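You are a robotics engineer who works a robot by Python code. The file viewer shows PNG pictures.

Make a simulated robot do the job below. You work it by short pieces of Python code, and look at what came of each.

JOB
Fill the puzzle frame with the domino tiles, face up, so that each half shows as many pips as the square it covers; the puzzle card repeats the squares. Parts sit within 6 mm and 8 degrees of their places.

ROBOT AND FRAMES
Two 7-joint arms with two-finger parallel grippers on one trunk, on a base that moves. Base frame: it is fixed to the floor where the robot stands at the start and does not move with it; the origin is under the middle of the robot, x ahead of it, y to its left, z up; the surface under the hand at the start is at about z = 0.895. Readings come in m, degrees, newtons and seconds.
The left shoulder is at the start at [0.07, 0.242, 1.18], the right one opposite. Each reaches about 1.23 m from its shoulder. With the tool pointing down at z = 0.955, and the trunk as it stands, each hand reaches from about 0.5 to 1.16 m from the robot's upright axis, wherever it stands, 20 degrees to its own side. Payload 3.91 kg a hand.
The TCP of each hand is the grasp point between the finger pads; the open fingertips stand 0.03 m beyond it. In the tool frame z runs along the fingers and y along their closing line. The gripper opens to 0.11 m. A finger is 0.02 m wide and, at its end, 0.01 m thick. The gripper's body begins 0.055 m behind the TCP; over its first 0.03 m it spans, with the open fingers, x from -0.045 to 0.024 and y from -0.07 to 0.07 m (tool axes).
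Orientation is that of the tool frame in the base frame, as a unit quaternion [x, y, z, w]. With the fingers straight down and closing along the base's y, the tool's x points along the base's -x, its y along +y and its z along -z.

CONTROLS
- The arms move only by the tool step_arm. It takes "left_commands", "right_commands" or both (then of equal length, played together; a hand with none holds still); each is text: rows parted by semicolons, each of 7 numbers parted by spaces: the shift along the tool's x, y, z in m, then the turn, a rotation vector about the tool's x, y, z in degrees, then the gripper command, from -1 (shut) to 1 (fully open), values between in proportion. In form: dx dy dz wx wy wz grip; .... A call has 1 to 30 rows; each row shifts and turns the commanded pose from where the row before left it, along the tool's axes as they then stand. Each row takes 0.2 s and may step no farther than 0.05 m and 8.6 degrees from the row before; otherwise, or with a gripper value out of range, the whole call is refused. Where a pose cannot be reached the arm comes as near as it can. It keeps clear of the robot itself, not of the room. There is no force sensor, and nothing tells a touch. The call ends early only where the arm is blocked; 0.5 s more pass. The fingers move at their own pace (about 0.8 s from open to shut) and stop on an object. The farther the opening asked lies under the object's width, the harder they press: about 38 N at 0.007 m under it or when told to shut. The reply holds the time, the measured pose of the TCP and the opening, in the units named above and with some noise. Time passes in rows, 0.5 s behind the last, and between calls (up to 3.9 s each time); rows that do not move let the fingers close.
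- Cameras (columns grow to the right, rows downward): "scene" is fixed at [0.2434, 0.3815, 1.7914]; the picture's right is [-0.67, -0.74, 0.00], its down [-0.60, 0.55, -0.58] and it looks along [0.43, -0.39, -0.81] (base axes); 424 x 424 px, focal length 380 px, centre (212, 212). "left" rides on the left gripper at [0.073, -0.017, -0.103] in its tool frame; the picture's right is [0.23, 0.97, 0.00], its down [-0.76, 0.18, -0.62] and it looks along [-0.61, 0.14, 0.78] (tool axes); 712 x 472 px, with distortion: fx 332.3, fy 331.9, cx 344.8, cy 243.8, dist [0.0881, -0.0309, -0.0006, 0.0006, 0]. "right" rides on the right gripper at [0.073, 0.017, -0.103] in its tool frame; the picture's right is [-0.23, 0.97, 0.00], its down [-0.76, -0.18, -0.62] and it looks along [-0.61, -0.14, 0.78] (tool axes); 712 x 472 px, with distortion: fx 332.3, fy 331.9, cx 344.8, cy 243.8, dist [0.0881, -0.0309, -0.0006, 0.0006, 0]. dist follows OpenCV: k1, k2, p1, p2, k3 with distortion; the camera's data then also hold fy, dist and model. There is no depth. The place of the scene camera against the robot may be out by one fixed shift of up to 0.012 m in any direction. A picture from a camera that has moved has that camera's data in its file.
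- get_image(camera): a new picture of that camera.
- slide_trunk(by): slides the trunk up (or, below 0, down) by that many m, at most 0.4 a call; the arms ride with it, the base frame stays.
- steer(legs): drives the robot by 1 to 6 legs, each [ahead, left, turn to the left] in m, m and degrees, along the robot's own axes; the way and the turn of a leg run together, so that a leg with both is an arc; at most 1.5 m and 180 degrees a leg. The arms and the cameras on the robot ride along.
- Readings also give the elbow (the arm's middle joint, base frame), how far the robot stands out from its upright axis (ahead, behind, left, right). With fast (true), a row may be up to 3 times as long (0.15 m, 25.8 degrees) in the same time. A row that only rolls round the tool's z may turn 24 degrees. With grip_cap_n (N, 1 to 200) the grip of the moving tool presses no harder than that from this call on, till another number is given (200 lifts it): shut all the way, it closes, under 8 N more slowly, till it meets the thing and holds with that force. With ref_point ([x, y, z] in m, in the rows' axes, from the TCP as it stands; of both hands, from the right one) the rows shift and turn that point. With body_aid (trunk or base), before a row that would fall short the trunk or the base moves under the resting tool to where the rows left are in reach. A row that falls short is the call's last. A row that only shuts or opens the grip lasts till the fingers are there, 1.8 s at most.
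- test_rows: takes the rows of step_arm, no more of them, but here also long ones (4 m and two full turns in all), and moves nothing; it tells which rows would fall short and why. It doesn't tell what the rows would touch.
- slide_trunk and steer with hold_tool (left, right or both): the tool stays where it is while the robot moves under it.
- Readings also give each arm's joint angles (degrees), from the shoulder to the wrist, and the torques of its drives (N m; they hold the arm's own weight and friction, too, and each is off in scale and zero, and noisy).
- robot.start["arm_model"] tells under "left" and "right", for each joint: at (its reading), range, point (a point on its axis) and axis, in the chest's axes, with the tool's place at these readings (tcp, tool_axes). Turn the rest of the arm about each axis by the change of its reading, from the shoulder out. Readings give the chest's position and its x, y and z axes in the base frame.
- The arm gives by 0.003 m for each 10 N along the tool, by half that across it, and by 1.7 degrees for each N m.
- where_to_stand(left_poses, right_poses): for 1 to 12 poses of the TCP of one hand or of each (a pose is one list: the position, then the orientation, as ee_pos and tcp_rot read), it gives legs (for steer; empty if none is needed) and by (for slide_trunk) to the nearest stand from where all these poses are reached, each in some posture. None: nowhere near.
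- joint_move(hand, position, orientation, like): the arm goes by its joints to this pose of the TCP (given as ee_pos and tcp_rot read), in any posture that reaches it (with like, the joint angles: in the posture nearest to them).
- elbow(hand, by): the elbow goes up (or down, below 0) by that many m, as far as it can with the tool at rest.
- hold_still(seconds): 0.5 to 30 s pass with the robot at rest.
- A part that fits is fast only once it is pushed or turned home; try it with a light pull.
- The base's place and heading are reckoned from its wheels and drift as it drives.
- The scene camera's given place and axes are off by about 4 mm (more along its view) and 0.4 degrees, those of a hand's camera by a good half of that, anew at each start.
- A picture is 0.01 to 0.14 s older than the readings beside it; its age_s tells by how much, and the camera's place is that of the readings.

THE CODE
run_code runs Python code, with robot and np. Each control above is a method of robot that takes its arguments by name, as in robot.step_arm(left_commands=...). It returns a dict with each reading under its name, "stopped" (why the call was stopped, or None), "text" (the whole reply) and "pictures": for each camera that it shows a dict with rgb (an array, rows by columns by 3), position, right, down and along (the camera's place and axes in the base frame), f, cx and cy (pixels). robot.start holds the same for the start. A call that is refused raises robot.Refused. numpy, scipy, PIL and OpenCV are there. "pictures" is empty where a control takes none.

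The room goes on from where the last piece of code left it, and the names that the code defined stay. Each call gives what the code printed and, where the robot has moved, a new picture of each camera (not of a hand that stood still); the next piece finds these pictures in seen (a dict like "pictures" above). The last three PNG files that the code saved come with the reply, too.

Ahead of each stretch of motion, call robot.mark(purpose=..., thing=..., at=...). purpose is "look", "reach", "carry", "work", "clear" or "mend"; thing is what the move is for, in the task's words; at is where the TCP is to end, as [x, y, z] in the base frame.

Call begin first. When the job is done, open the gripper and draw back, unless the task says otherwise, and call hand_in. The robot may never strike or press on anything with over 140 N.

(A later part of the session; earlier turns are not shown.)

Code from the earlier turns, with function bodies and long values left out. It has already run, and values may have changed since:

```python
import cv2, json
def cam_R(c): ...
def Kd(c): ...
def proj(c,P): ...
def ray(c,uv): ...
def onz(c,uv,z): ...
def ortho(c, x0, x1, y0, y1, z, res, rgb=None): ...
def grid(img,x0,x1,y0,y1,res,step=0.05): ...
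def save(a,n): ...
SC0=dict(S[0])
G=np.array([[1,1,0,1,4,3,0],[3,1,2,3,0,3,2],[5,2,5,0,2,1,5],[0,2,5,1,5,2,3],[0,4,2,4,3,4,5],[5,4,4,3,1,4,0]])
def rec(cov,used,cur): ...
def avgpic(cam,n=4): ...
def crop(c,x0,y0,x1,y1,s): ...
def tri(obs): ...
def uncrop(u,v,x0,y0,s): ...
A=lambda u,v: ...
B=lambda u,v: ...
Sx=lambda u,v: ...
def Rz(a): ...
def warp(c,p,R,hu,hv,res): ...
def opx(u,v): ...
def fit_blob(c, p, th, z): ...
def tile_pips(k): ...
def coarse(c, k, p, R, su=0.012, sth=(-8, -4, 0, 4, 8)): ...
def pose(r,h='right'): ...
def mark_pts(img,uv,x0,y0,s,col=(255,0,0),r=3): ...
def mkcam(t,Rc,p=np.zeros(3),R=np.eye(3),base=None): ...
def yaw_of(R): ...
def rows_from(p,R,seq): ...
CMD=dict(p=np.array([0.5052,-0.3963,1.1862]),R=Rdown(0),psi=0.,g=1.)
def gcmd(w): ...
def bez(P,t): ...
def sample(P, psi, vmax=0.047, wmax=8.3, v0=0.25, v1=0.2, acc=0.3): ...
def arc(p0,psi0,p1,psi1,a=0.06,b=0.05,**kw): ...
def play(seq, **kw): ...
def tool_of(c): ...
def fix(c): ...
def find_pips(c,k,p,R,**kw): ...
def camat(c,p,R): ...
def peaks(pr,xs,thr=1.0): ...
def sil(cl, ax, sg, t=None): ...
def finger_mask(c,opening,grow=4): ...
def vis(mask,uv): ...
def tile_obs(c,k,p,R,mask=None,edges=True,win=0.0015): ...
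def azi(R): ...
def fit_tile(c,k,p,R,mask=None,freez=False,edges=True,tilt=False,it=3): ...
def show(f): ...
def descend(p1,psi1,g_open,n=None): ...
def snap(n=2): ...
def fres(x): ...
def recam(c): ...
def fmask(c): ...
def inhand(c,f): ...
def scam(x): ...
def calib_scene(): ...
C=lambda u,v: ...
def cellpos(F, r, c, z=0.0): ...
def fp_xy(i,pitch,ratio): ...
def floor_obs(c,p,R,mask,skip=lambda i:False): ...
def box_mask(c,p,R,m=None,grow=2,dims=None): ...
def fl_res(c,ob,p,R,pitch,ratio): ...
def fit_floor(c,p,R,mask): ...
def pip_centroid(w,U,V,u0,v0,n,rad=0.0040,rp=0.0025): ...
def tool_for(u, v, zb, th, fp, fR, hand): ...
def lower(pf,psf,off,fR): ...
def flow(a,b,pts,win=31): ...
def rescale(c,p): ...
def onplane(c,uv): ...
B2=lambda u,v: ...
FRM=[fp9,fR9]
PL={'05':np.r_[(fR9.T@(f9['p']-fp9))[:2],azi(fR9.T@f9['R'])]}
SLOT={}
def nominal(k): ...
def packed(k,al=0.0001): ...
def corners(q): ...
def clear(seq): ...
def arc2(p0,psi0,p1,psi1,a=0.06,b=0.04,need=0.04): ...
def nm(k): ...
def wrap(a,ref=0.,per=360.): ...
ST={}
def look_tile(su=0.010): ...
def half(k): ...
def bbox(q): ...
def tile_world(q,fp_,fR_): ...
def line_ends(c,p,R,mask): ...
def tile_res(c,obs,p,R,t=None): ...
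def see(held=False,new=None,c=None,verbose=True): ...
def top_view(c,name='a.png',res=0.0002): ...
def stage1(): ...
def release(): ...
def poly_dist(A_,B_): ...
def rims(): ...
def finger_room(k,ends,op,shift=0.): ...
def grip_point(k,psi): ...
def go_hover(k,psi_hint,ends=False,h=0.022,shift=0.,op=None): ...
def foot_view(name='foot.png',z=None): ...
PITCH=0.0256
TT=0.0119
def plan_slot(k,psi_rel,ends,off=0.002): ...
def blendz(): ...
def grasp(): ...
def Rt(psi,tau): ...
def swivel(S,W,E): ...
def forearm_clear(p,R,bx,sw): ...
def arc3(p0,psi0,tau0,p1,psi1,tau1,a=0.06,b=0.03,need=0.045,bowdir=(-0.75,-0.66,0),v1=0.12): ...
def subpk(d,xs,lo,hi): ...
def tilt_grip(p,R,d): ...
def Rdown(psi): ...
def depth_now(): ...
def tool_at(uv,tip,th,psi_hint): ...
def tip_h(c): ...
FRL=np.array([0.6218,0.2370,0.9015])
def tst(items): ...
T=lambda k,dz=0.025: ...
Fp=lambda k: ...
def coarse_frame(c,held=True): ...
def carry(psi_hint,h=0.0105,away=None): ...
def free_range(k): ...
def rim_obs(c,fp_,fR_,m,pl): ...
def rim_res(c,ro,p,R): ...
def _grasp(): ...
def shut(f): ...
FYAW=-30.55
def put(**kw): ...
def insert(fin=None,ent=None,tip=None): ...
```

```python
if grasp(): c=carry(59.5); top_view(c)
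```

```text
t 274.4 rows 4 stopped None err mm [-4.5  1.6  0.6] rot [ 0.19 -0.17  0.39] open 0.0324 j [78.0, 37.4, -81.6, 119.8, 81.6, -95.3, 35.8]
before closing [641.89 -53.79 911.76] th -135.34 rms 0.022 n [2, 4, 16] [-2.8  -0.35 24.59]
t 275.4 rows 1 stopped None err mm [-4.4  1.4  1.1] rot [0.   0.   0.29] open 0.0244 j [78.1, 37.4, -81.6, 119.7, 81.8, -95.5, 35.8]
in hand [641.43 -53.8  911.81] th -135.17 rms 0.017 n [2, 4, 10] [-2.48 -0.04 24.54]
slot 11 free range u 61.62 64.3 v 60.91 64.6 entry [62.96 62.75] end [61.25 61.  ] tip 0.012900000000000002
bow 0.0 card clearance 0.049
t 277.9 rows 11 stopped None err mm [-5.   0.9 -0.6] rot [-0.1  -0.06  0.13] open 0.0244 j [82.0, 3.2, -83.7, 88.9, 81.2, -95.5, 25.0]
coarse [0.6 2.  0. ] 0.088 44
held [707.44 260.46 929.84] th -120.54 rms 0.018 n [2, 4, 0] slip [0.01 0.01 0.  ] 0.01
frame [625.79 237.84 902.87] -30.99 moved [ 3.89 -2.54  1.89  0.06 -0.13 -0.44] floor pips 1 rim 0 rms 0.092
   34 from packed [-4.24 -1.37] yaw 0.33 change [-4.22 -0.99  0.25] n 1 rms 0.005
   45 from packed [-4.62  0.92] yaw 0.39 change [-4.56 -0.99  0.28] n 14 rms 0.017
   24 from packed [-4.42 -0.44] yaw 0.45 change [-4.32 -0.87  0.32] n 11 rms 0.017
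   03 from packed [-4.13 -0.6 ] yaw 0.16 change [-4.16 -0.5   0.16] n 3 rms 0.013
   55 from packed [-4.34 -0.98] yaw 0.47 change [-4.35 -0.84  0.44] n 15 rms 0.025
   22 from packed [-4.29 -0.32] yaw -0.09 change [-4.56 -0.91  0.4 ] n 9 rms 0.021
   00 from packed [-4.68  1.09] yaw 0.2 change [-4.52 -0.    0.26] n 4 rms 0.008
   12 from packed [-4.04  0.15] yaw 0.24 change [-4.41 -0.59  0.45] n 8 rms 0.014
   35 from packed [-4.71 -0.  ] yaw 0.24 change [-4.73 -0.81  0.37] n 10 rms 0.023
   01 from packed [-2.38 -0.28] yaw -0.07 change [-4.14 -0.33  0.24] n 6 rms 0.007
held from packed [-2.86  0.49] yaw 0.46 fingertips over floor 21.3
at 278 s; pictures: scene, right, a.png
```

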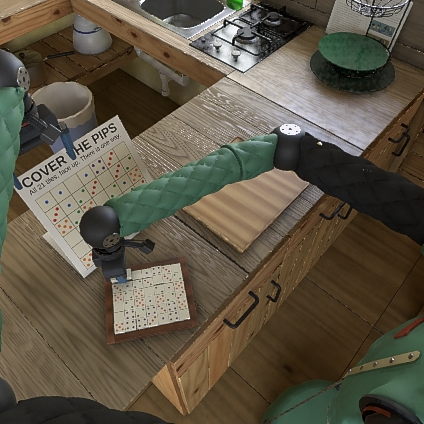

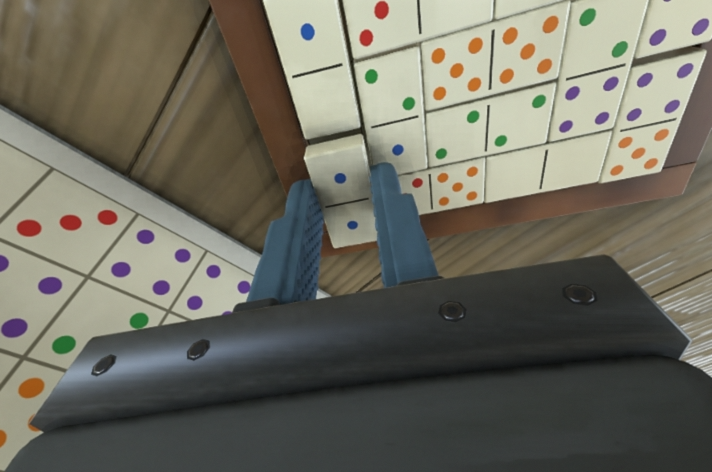

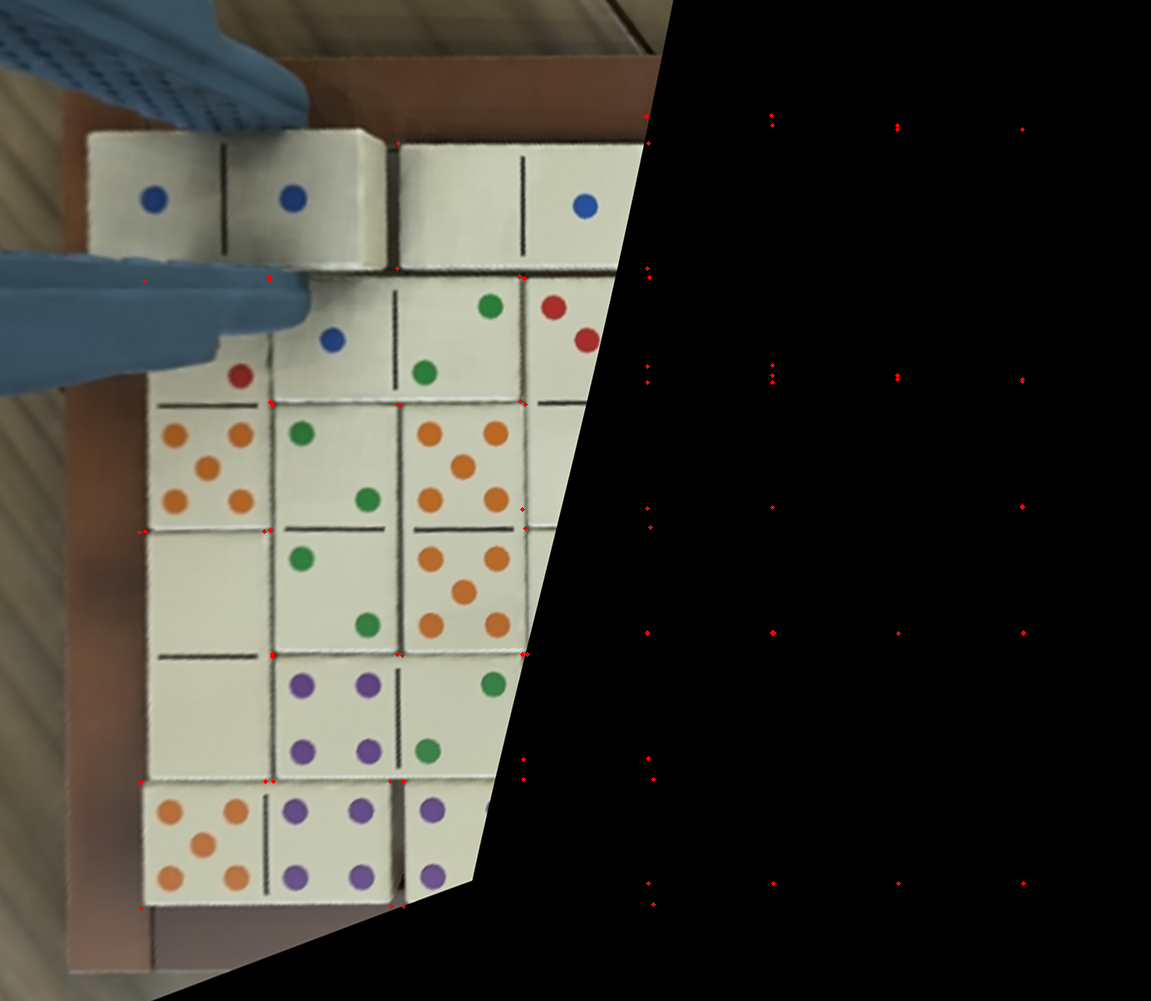

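```python
chg={'34':(-4.22,-0.99,0.25),'45':(-4.56,-0.99,0.28),'24':(-4.32,-0.87,0.32),'03':(-4.16,-0.5,0.16),'55':(-4.35,-0.84,0.44),'22':(-4.56,-0.91,0.4),'00':(-4.52,0,0.26),'12':(-4.41,-0.59,0.45),'35':(-4.73,-0.81,0.37),'01':(-4.14,-0.33,0.24)}
for k,d in chg.items(): PL[k]=PL[k]-np.array(d)*[1e-3,1e-3,1]
floor_obs=lambda *a,**k:[]
c=ST['c']; FRM[0]=FRL+np.array([0.0006,0.002,0]); FRM[1]=Rz(FYAW)
see(held=True,c=c); top_view(c); print(FRL)
print({k:((q[:2]-packed(k))*1000).round(2).tolist() for k,q in PL.items()})
```

```text
held [707.44 260.46 929.84] th -120.54 rms 0.018 n [2, 4, 0] slip [-0. -0.  0.] 0.0
frame [621.35 239.54 903.04] -30.62 moved [-0.57 -0.87  2.07  0.01  0.12 -0.07] floor pips 0 rim 1 rms 0.028
   34 from packed [ 0.66 -0.24] yaw -0.09 change [ 0.67  0.14 -0.17] n 1 rms 0.003
   45 from packed [0.6  2.03] yaw 0.14 change [0.66 0.12 0.03] n 14 rms 0.022
   24 from packed [0.58 0.54] yaw 0.16 change [0.68 0.11 0.03] n 11 rms 0.019
   03 from packed [ 0.54 -0.07] yaw 0.09 change [0.51 0.03 0.09] n 3 rms 0.011
   55 from packed [ 0.5  -0.21] yaw 0.15 change [ 0.49 -0.07  0.12] n 15 rms 0.019
   22 from packed [0.7  0.47] yaw -0.36 change [ 0.42 -0.12  0.13] n 9 rms 0.013
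   00 from packed [0.49 0.9 ] yaw -0.03 change [ 0.65 -0.19  0.04] n 5 rms 0.003
   12 from packed [0.84 0.72] yaw -0.11 change [ 0.47 -0.02  0.1 ] n 8 rms 0.017
   35 from packed [0.4 0.7] yaw -0.06 change [ 0.38 -0.11  0.07] n 10 rms 0.017
   01 from packed [2.31 0.1 ] yaw -0.33 change [ 0.55  0.06 -0.02] n 6 rms 0.006
held from packed [2.14 0.82] yaw 0.08 fingertips over floor 21.51
[0.62131678 0.23840847 0.90097932]
{'05': [0.09, -0.06], '44': [0.06, -0.11], '13': [0.05, -0.19], '34': [0.66, -0.24], '45': [0.6, 2.03], '23': [0.18, -0.01], '15': [0.15, 0.03], '25': [0.05, -0.08], '14': [-0.09, -0.27], '24': [0.58, 0.54], '02': [0.41, 0.11], '33': [1.28, 0.04], '04': [3.19, 0.02], '03': [0.54, -0.07], '55': [0.5, -0.21], '22': [0.7, 0.47], '00': [0.49, 0.9], '12': [0.84, 0.72], '35': [0.4, 0.7], '01': [2.31, 0.1]}
at 278 s; pictures: a.png
```

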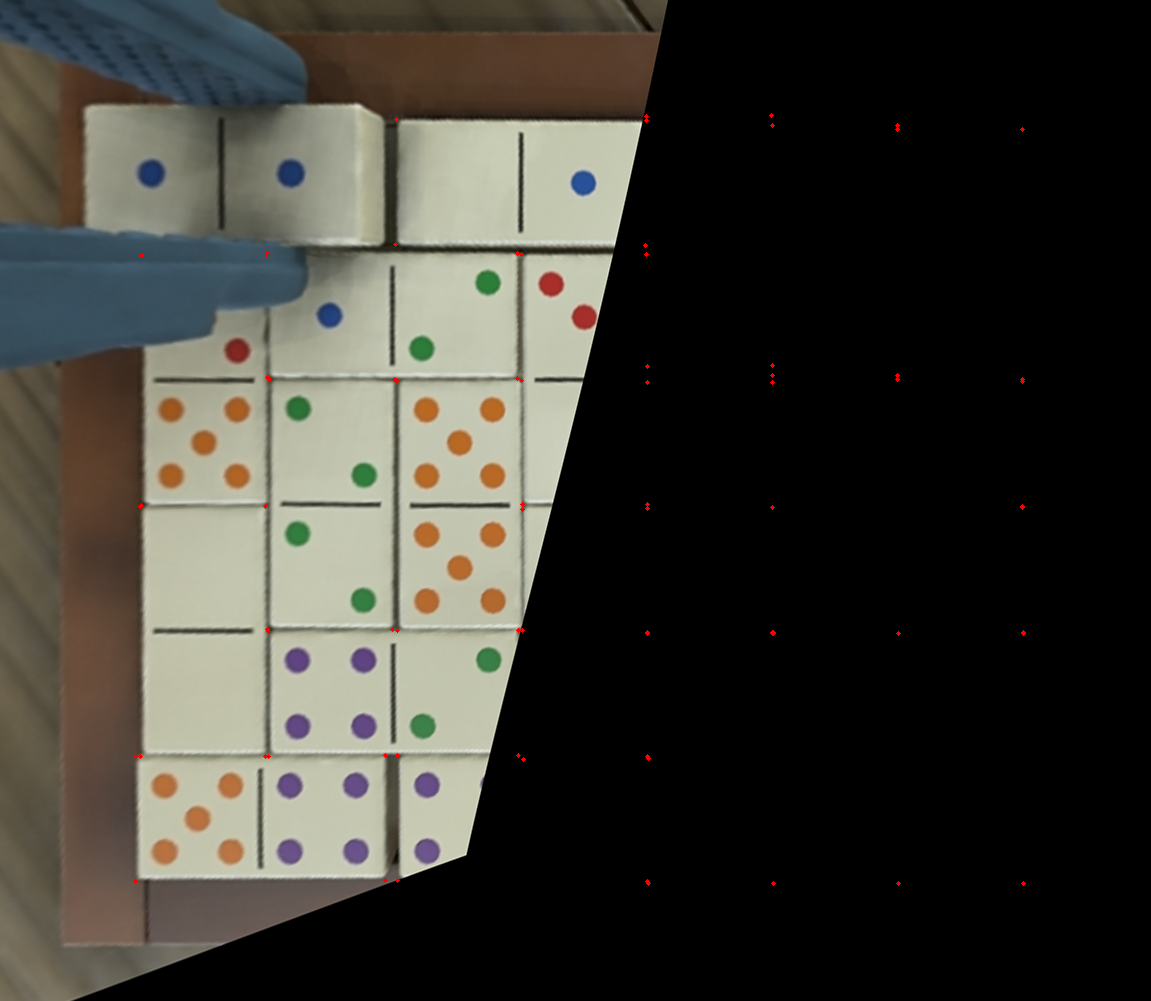

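```python
chg={'34':(0.67,0.14,-0.17),'45':(0.66,0.12,0.03),'24':(0.68,0.11,0.03),'03':(0.51,0.03,0.09),'55':(0.49,-0.07,0.12),'22':(0.42,-0.12,0.13),'00':(0.65,-0.19,0.04),'12':(0.47,-0.02,0.1),'35':(0.38,-0.11,0.07),'01':(0.55,0.06,-0.02)}
for k,d in chg.items(): PL[k]=PL[k]-np.array(d)*[1e-3,1e-3,1]
rim_obs=lambda *a,**k:[]
see(held=True,c=c)
FRM[1]=Rz(0.5*(FYAW-azi(FRM[1])))@FRM[1]; FRM[0]=FRM[0]+(FRL-FRM[0])*np.array([0.5,0.5,0.6])
ok=insert(); print(ok); save(crop(ST['c'],210,50,490,270,4),'rel.png')
```

```text
held [707.44 260.46 929.84] th -120.54 rms 0.019 n [2, 4, 0] slip [0. 0. 0.] -0.0
frame [621.83 239.27 903.  ] -30.61 moved [ 0.48 -0.28 -0.04  0.   -0.08  0.01] floor pips 0 rim 0 rms 0.015
held from packed [1.62 0.83] yaw 0.07 fingertips over floor 21.43
slot 11 free range u 61.51 64.3 v 60.97 64.6 entry [62.9  62.78] end [61.25 61.  ] tip 0.012900000000000002
t 279.2 rows 5 stopped None err mm [-5.5  1.  -0.2] rot [-0.1  -0.06  0.02] open 0.0244 j [81.5, 3.4, -84.1, 89.1, 80.6, -95.0, 25.1]
held [705.8  260.46 920.1 ] th -120.59 rms 0.018 n [2, 4, 0] slip [ 0. -0.  0.] -0.01
frame [621.16 239.81 902.14] -30.59 moved [-0.41  0.97  0.35 -0.09  0.1  -0.01] floor pips 0 rim 0 rms 0.015
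   01 from packed [ 1.82 -0.1 ] yaw -0.04 change [ 0.05 -0.19  0.32] n 6 rms 0.005
held from packed [ 1.08 -0.19] yaw 0.0 fingertips over floor 12.72
tip 12.72 gap to far walls [1.97 3.79]
True
at 279 s; pictures: scene, right, rel.png
```

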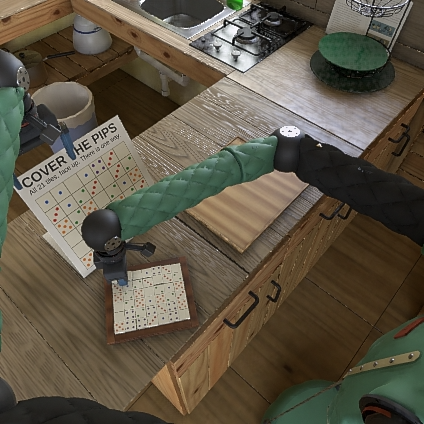

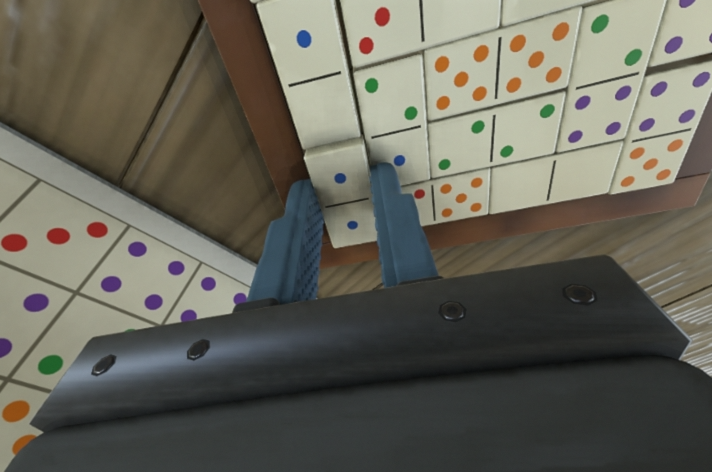

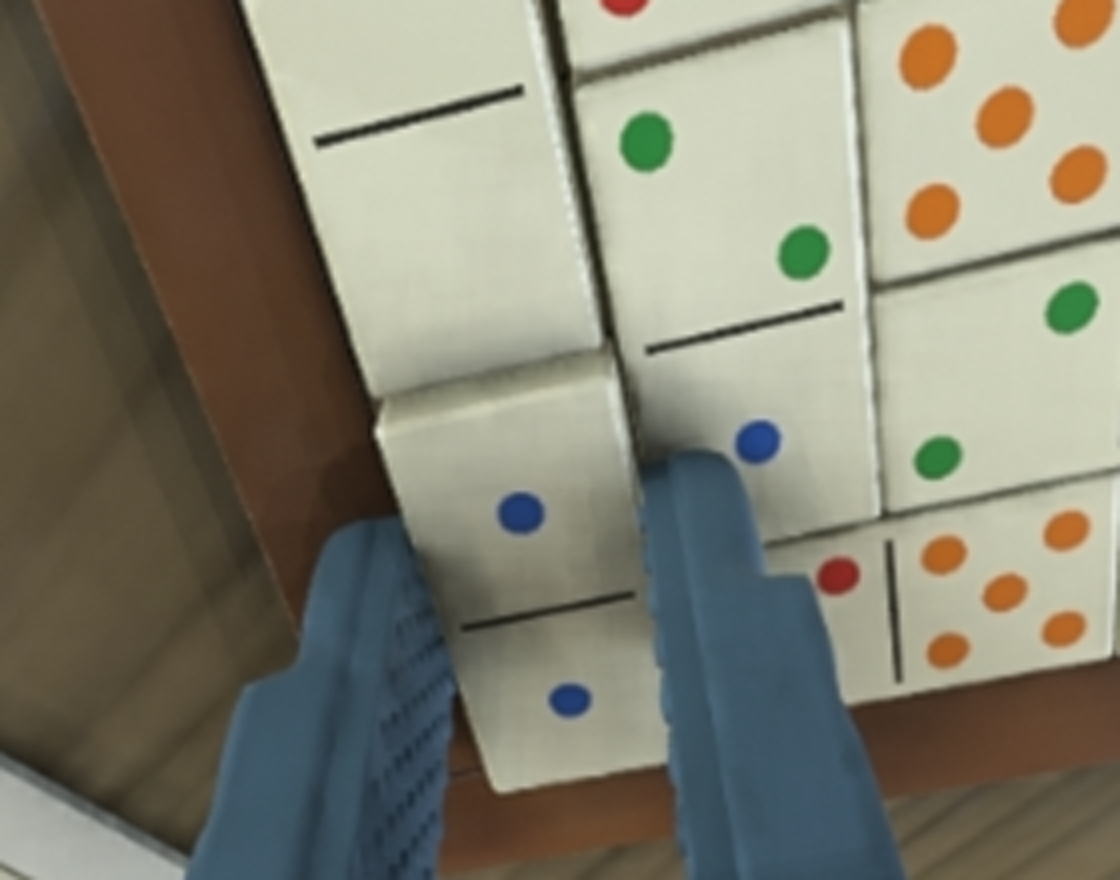

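```python
ST['open']=0.034
c=release()
end=np.array([0.585,0.175,1.08])
robot.mark(purpose='clear',thing='puzzle frame',at=end.tolist())
P,ps=arc2(CMD['p'],CMD['psi'],end,59.5,a=0.07,b=-0.03)
gs=[CMD['g'],CMD['g']]+[1.0]*(len(P)-2)
r=play(list(zip(P,ps,gs)))
c=snap(4); ST['c']=c
save(crop(c,150,0,600,300,3),'a.png')
s9=avgpic('scene',8); save(crop(s9,95,245,205,350,10),'b.png')
```

```text
t 279.9 rows 1 stopped None err mm [-5.9 -0.1  0.9] rot [-0.1  -0.06  0.02] open 0.0341 j [81.5, 3.3, -84.1, 89.1, 80.7, -95.1, 25.2]
frame [622.21 239.72 901.68] -30.6 moved [ 1.05 -0.09 -0.46  0.06 -0.04 -0.02] floor pips 0 rim 0 rms 0.014
   11 from packed [0.25 0.29] yaw 0.34 change [-0.84  0.48  0.34] n 7 rms 0.009
free fit: top over floor 11.81 tilt [-0.  -0.1] [2, 4, 0]
bow 0.0 card clearance 0.051
t 281.8 rows 8 stopped None err mm [-5.1  1.3  1.1] rot [-0.04 -0.16  0.25] open 0.1102 j [91.1, 11.8, -79.5, 110.3, 94.0, -99.8, 39.1]
pos sd [2.77555756e-17 0.00000000e+00 2.22044605e-16] [5.55111512e-17 0.00000000e+00 0.00000000e+00]
at 282 s; pictures: scene, right, rel.png, a.png, b.png
```

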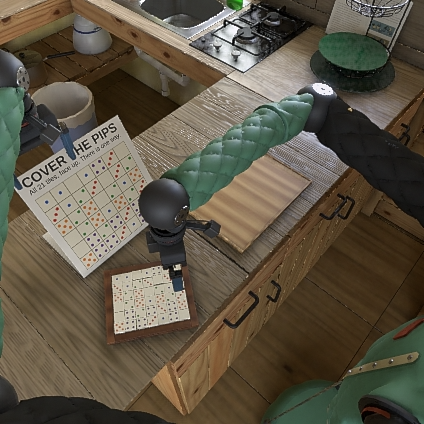

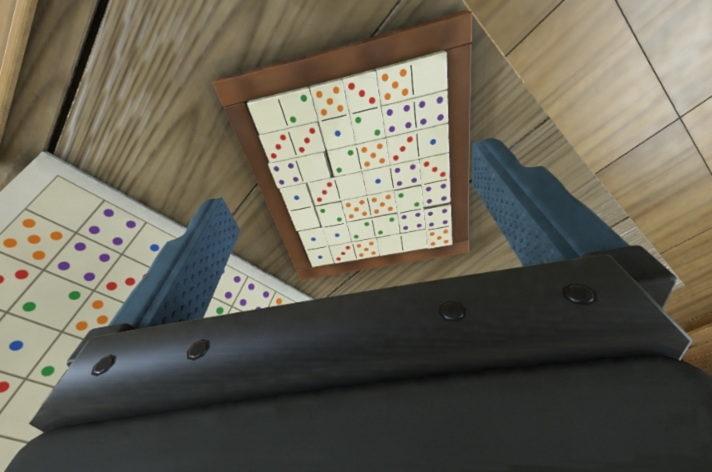

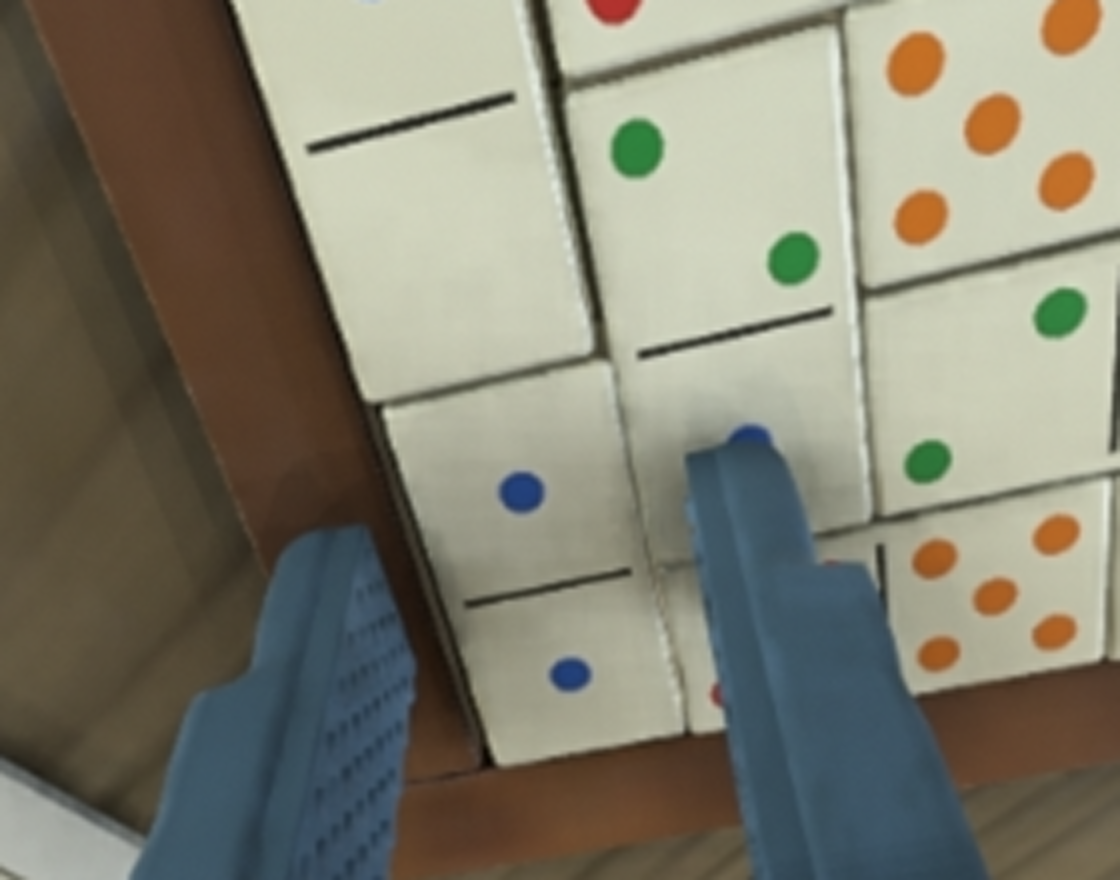

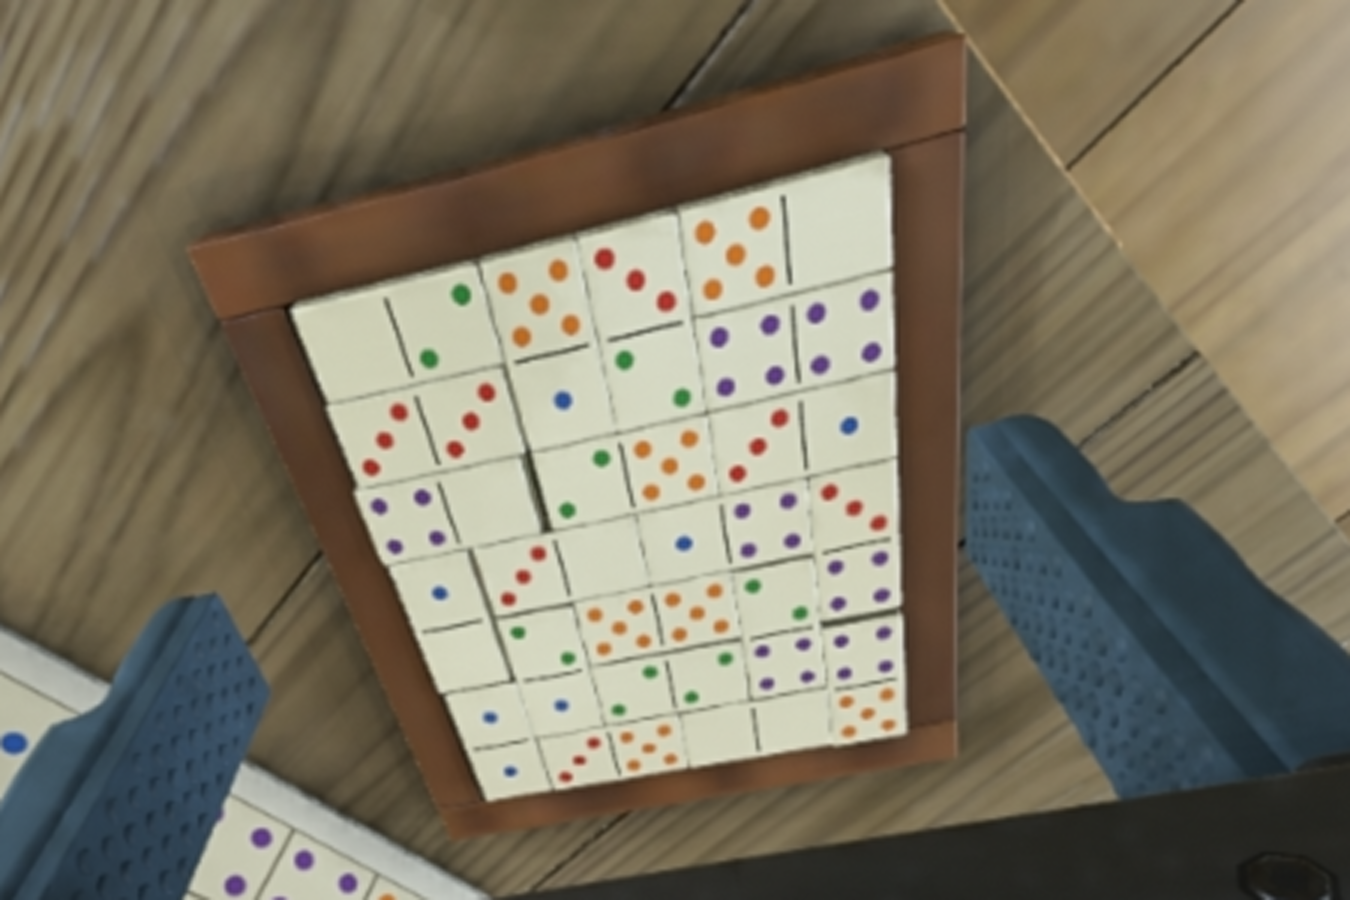

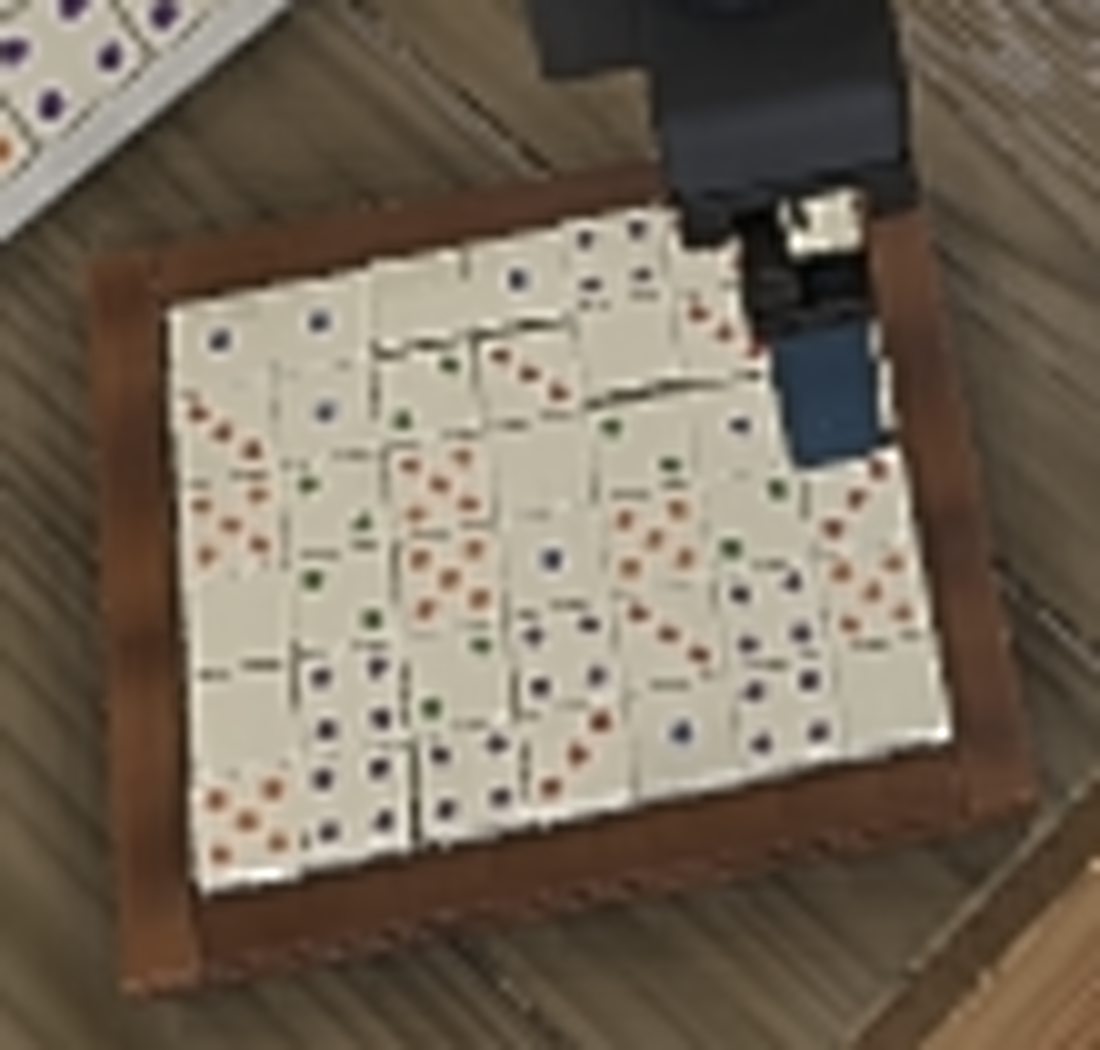

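```python
FRM[0]=FRL.copy(); FRM[1]=Rz(FYAW); coarse_frame(c,held=False); see(c=c)
worst=0
for k,q in PL.items():
    d=(q[:2]-nominal(k))*1000; per=180 if k[0]==k[1] else 360; a=wrap(q[2]-SLOT[k]['th'],0,per)
    p_,R_=tile_world(q,*FRM); o=tile_obs(c,k,p_,R_,fmask(c),edges=False,win=0.001); n=sum(x[0]=='p' for x in o); rr=tile_res(c,o,p_,R_) if o else np.zeros(1)
    print(k,'off %.1f mm, %.1f deg'%(np.linalg.norm(d),a),'pips seen %d/%d'%(n,len(tile_pips(k))),'rms %.2f'%np.sqrt((rr**2).mean()))
w,U,V=warp(c,FRM[0]+FRM[1][:,2]*TT,FRM[1],0.1,0.115,0.0002); img=np.rot90(np.clip(w,0,255).astype(np.uint8)).copy()
for r_ in range(6):
    for c_ in range(7): cv2.putText(img,str(G[r_,c_]),(int((0.115-(3-c_)*PITCH)/0.0002)-8,int((0.1-(2.5-r_)*PITCH)/0.0002)-30),0,0.7,(0,0,0),2)
save(img,'a.png')
print('scene px shifts frame/card/tray',flow(SC0['rgb'],s9['rgb'],[(106,272),(108,341),(195,324),(90,230),(60,200),(84,272),(236,139),(290,165)],11).round(2).tolist())
```

```text
coarse [ 1.5 -0.3  0. ] 0.31 105
frame [622.75 238.05 901.16] -30.71 moved [-0.11 -0.03  0.18 -0.    0.07 -0.16] floor pips 0 rim 0 rms 0.047
   00 from packed [-0.01  1.02] yaw -1.38 change [ 0.03 -0.   -1.27] n 4 rms 0.090
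   01 from packed [ 1.65 -0.17] yaw 0.37 change [-0.15 -0.07  0.32] n 6 rms 0.054
05 off 0.4 mm, 0.0 deg pips seen 5/5 rms 0.03
44 off 0.9 mm, 0.0 deg pips seen 8/8 rms 0.04
13 off 1.4 mm, 0.2 deg pips seen 4/4 rms 0.02
34 off 2.2 mm, 0.0 deg pips seen 7/7 rms 0.05
45 off 0.9 mm, 0.1 deg pips seen 9/9 rms 0.07
23 off 1.2 mm, 0.1 deg pips seen 5/5 rms 0.02
15 off 1.7 mm, 0.0 deg pips seen 6/6 rms 0.03
25 off 2.0 mm, 0.0 deg pips seen 7/7 rms 0.04
14 off 2.2 mm, 0.2 deg pips seen 5/5 rms 0.05
24 off 2.1 mm, 0.1 deg pips seen 6/6 rms 0.08
02 off 2.1 mm, 0.1 deg pips seen 2/2 rms 0.03
33 off 1.4 mm, 0.0 deg pips seen 6/6 rms 0.04
04 off 1.4 mm, -0.0 deg pips seen 4/4 rms 0.03
03 off 2.8 mm, 0.2 deg pips seen 3/3 rms 0.04
55 off 3.0 mm, 0.1 deg pips seen 10/10 rms 0.06
22 off 2.7 mm, -0.6 deg pips seen 4/4 rms 0.06
00 off 2.4 mm, -1.4 deg pips seen 0/0 rms 0.09
12 off 2.7 mm, -0.1 deg pips seen 3/3 rms 0.08
35 off 3.3 mm, -0.2 deg pips seen 8/8 rms 0.06
01 off 2.4 mm, 0.4 deg pips seen 1/1 rms 0.06
11 off 3.7 mm, 0.3 deg pips seen 2/2 rms 0.08
scene px shifts frame/card/tray [[0.28999999165534973, -0.5600000023841858], [0.8299999833106995, 0.7799999713897705], [4.909999847412109, -5.239999771118164], [0.0, -0.009999999776482582], [0.009999999776482582, 0.009999999776482582], [0.029999999329447746, 0.05000000074505806], [26.700000762939453, 16.25], [-331.0799865722656, -138.97000122070312]]
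at 282 s; pictures: a.png
```

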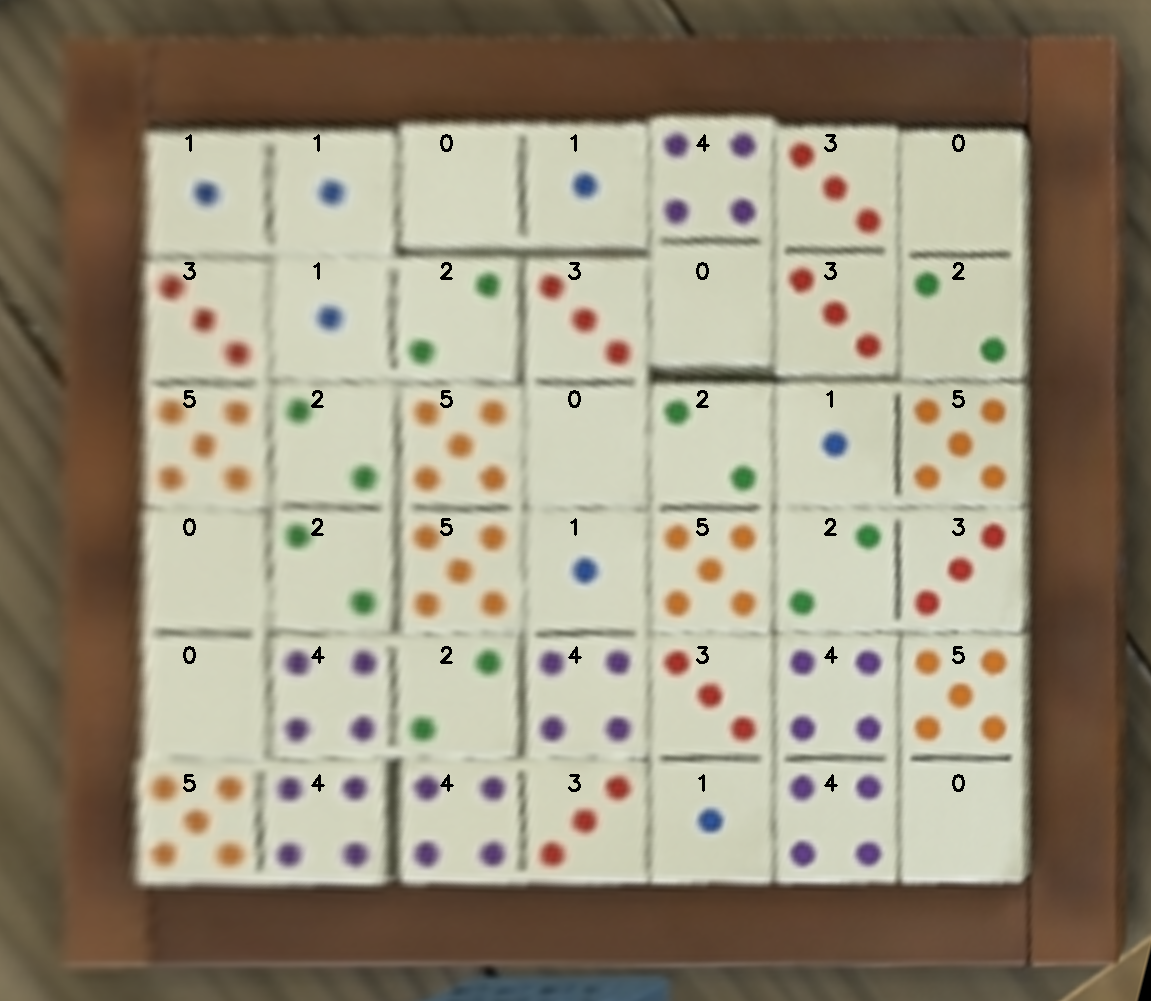

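Request:
hand_in()

```text
Handed in.
```

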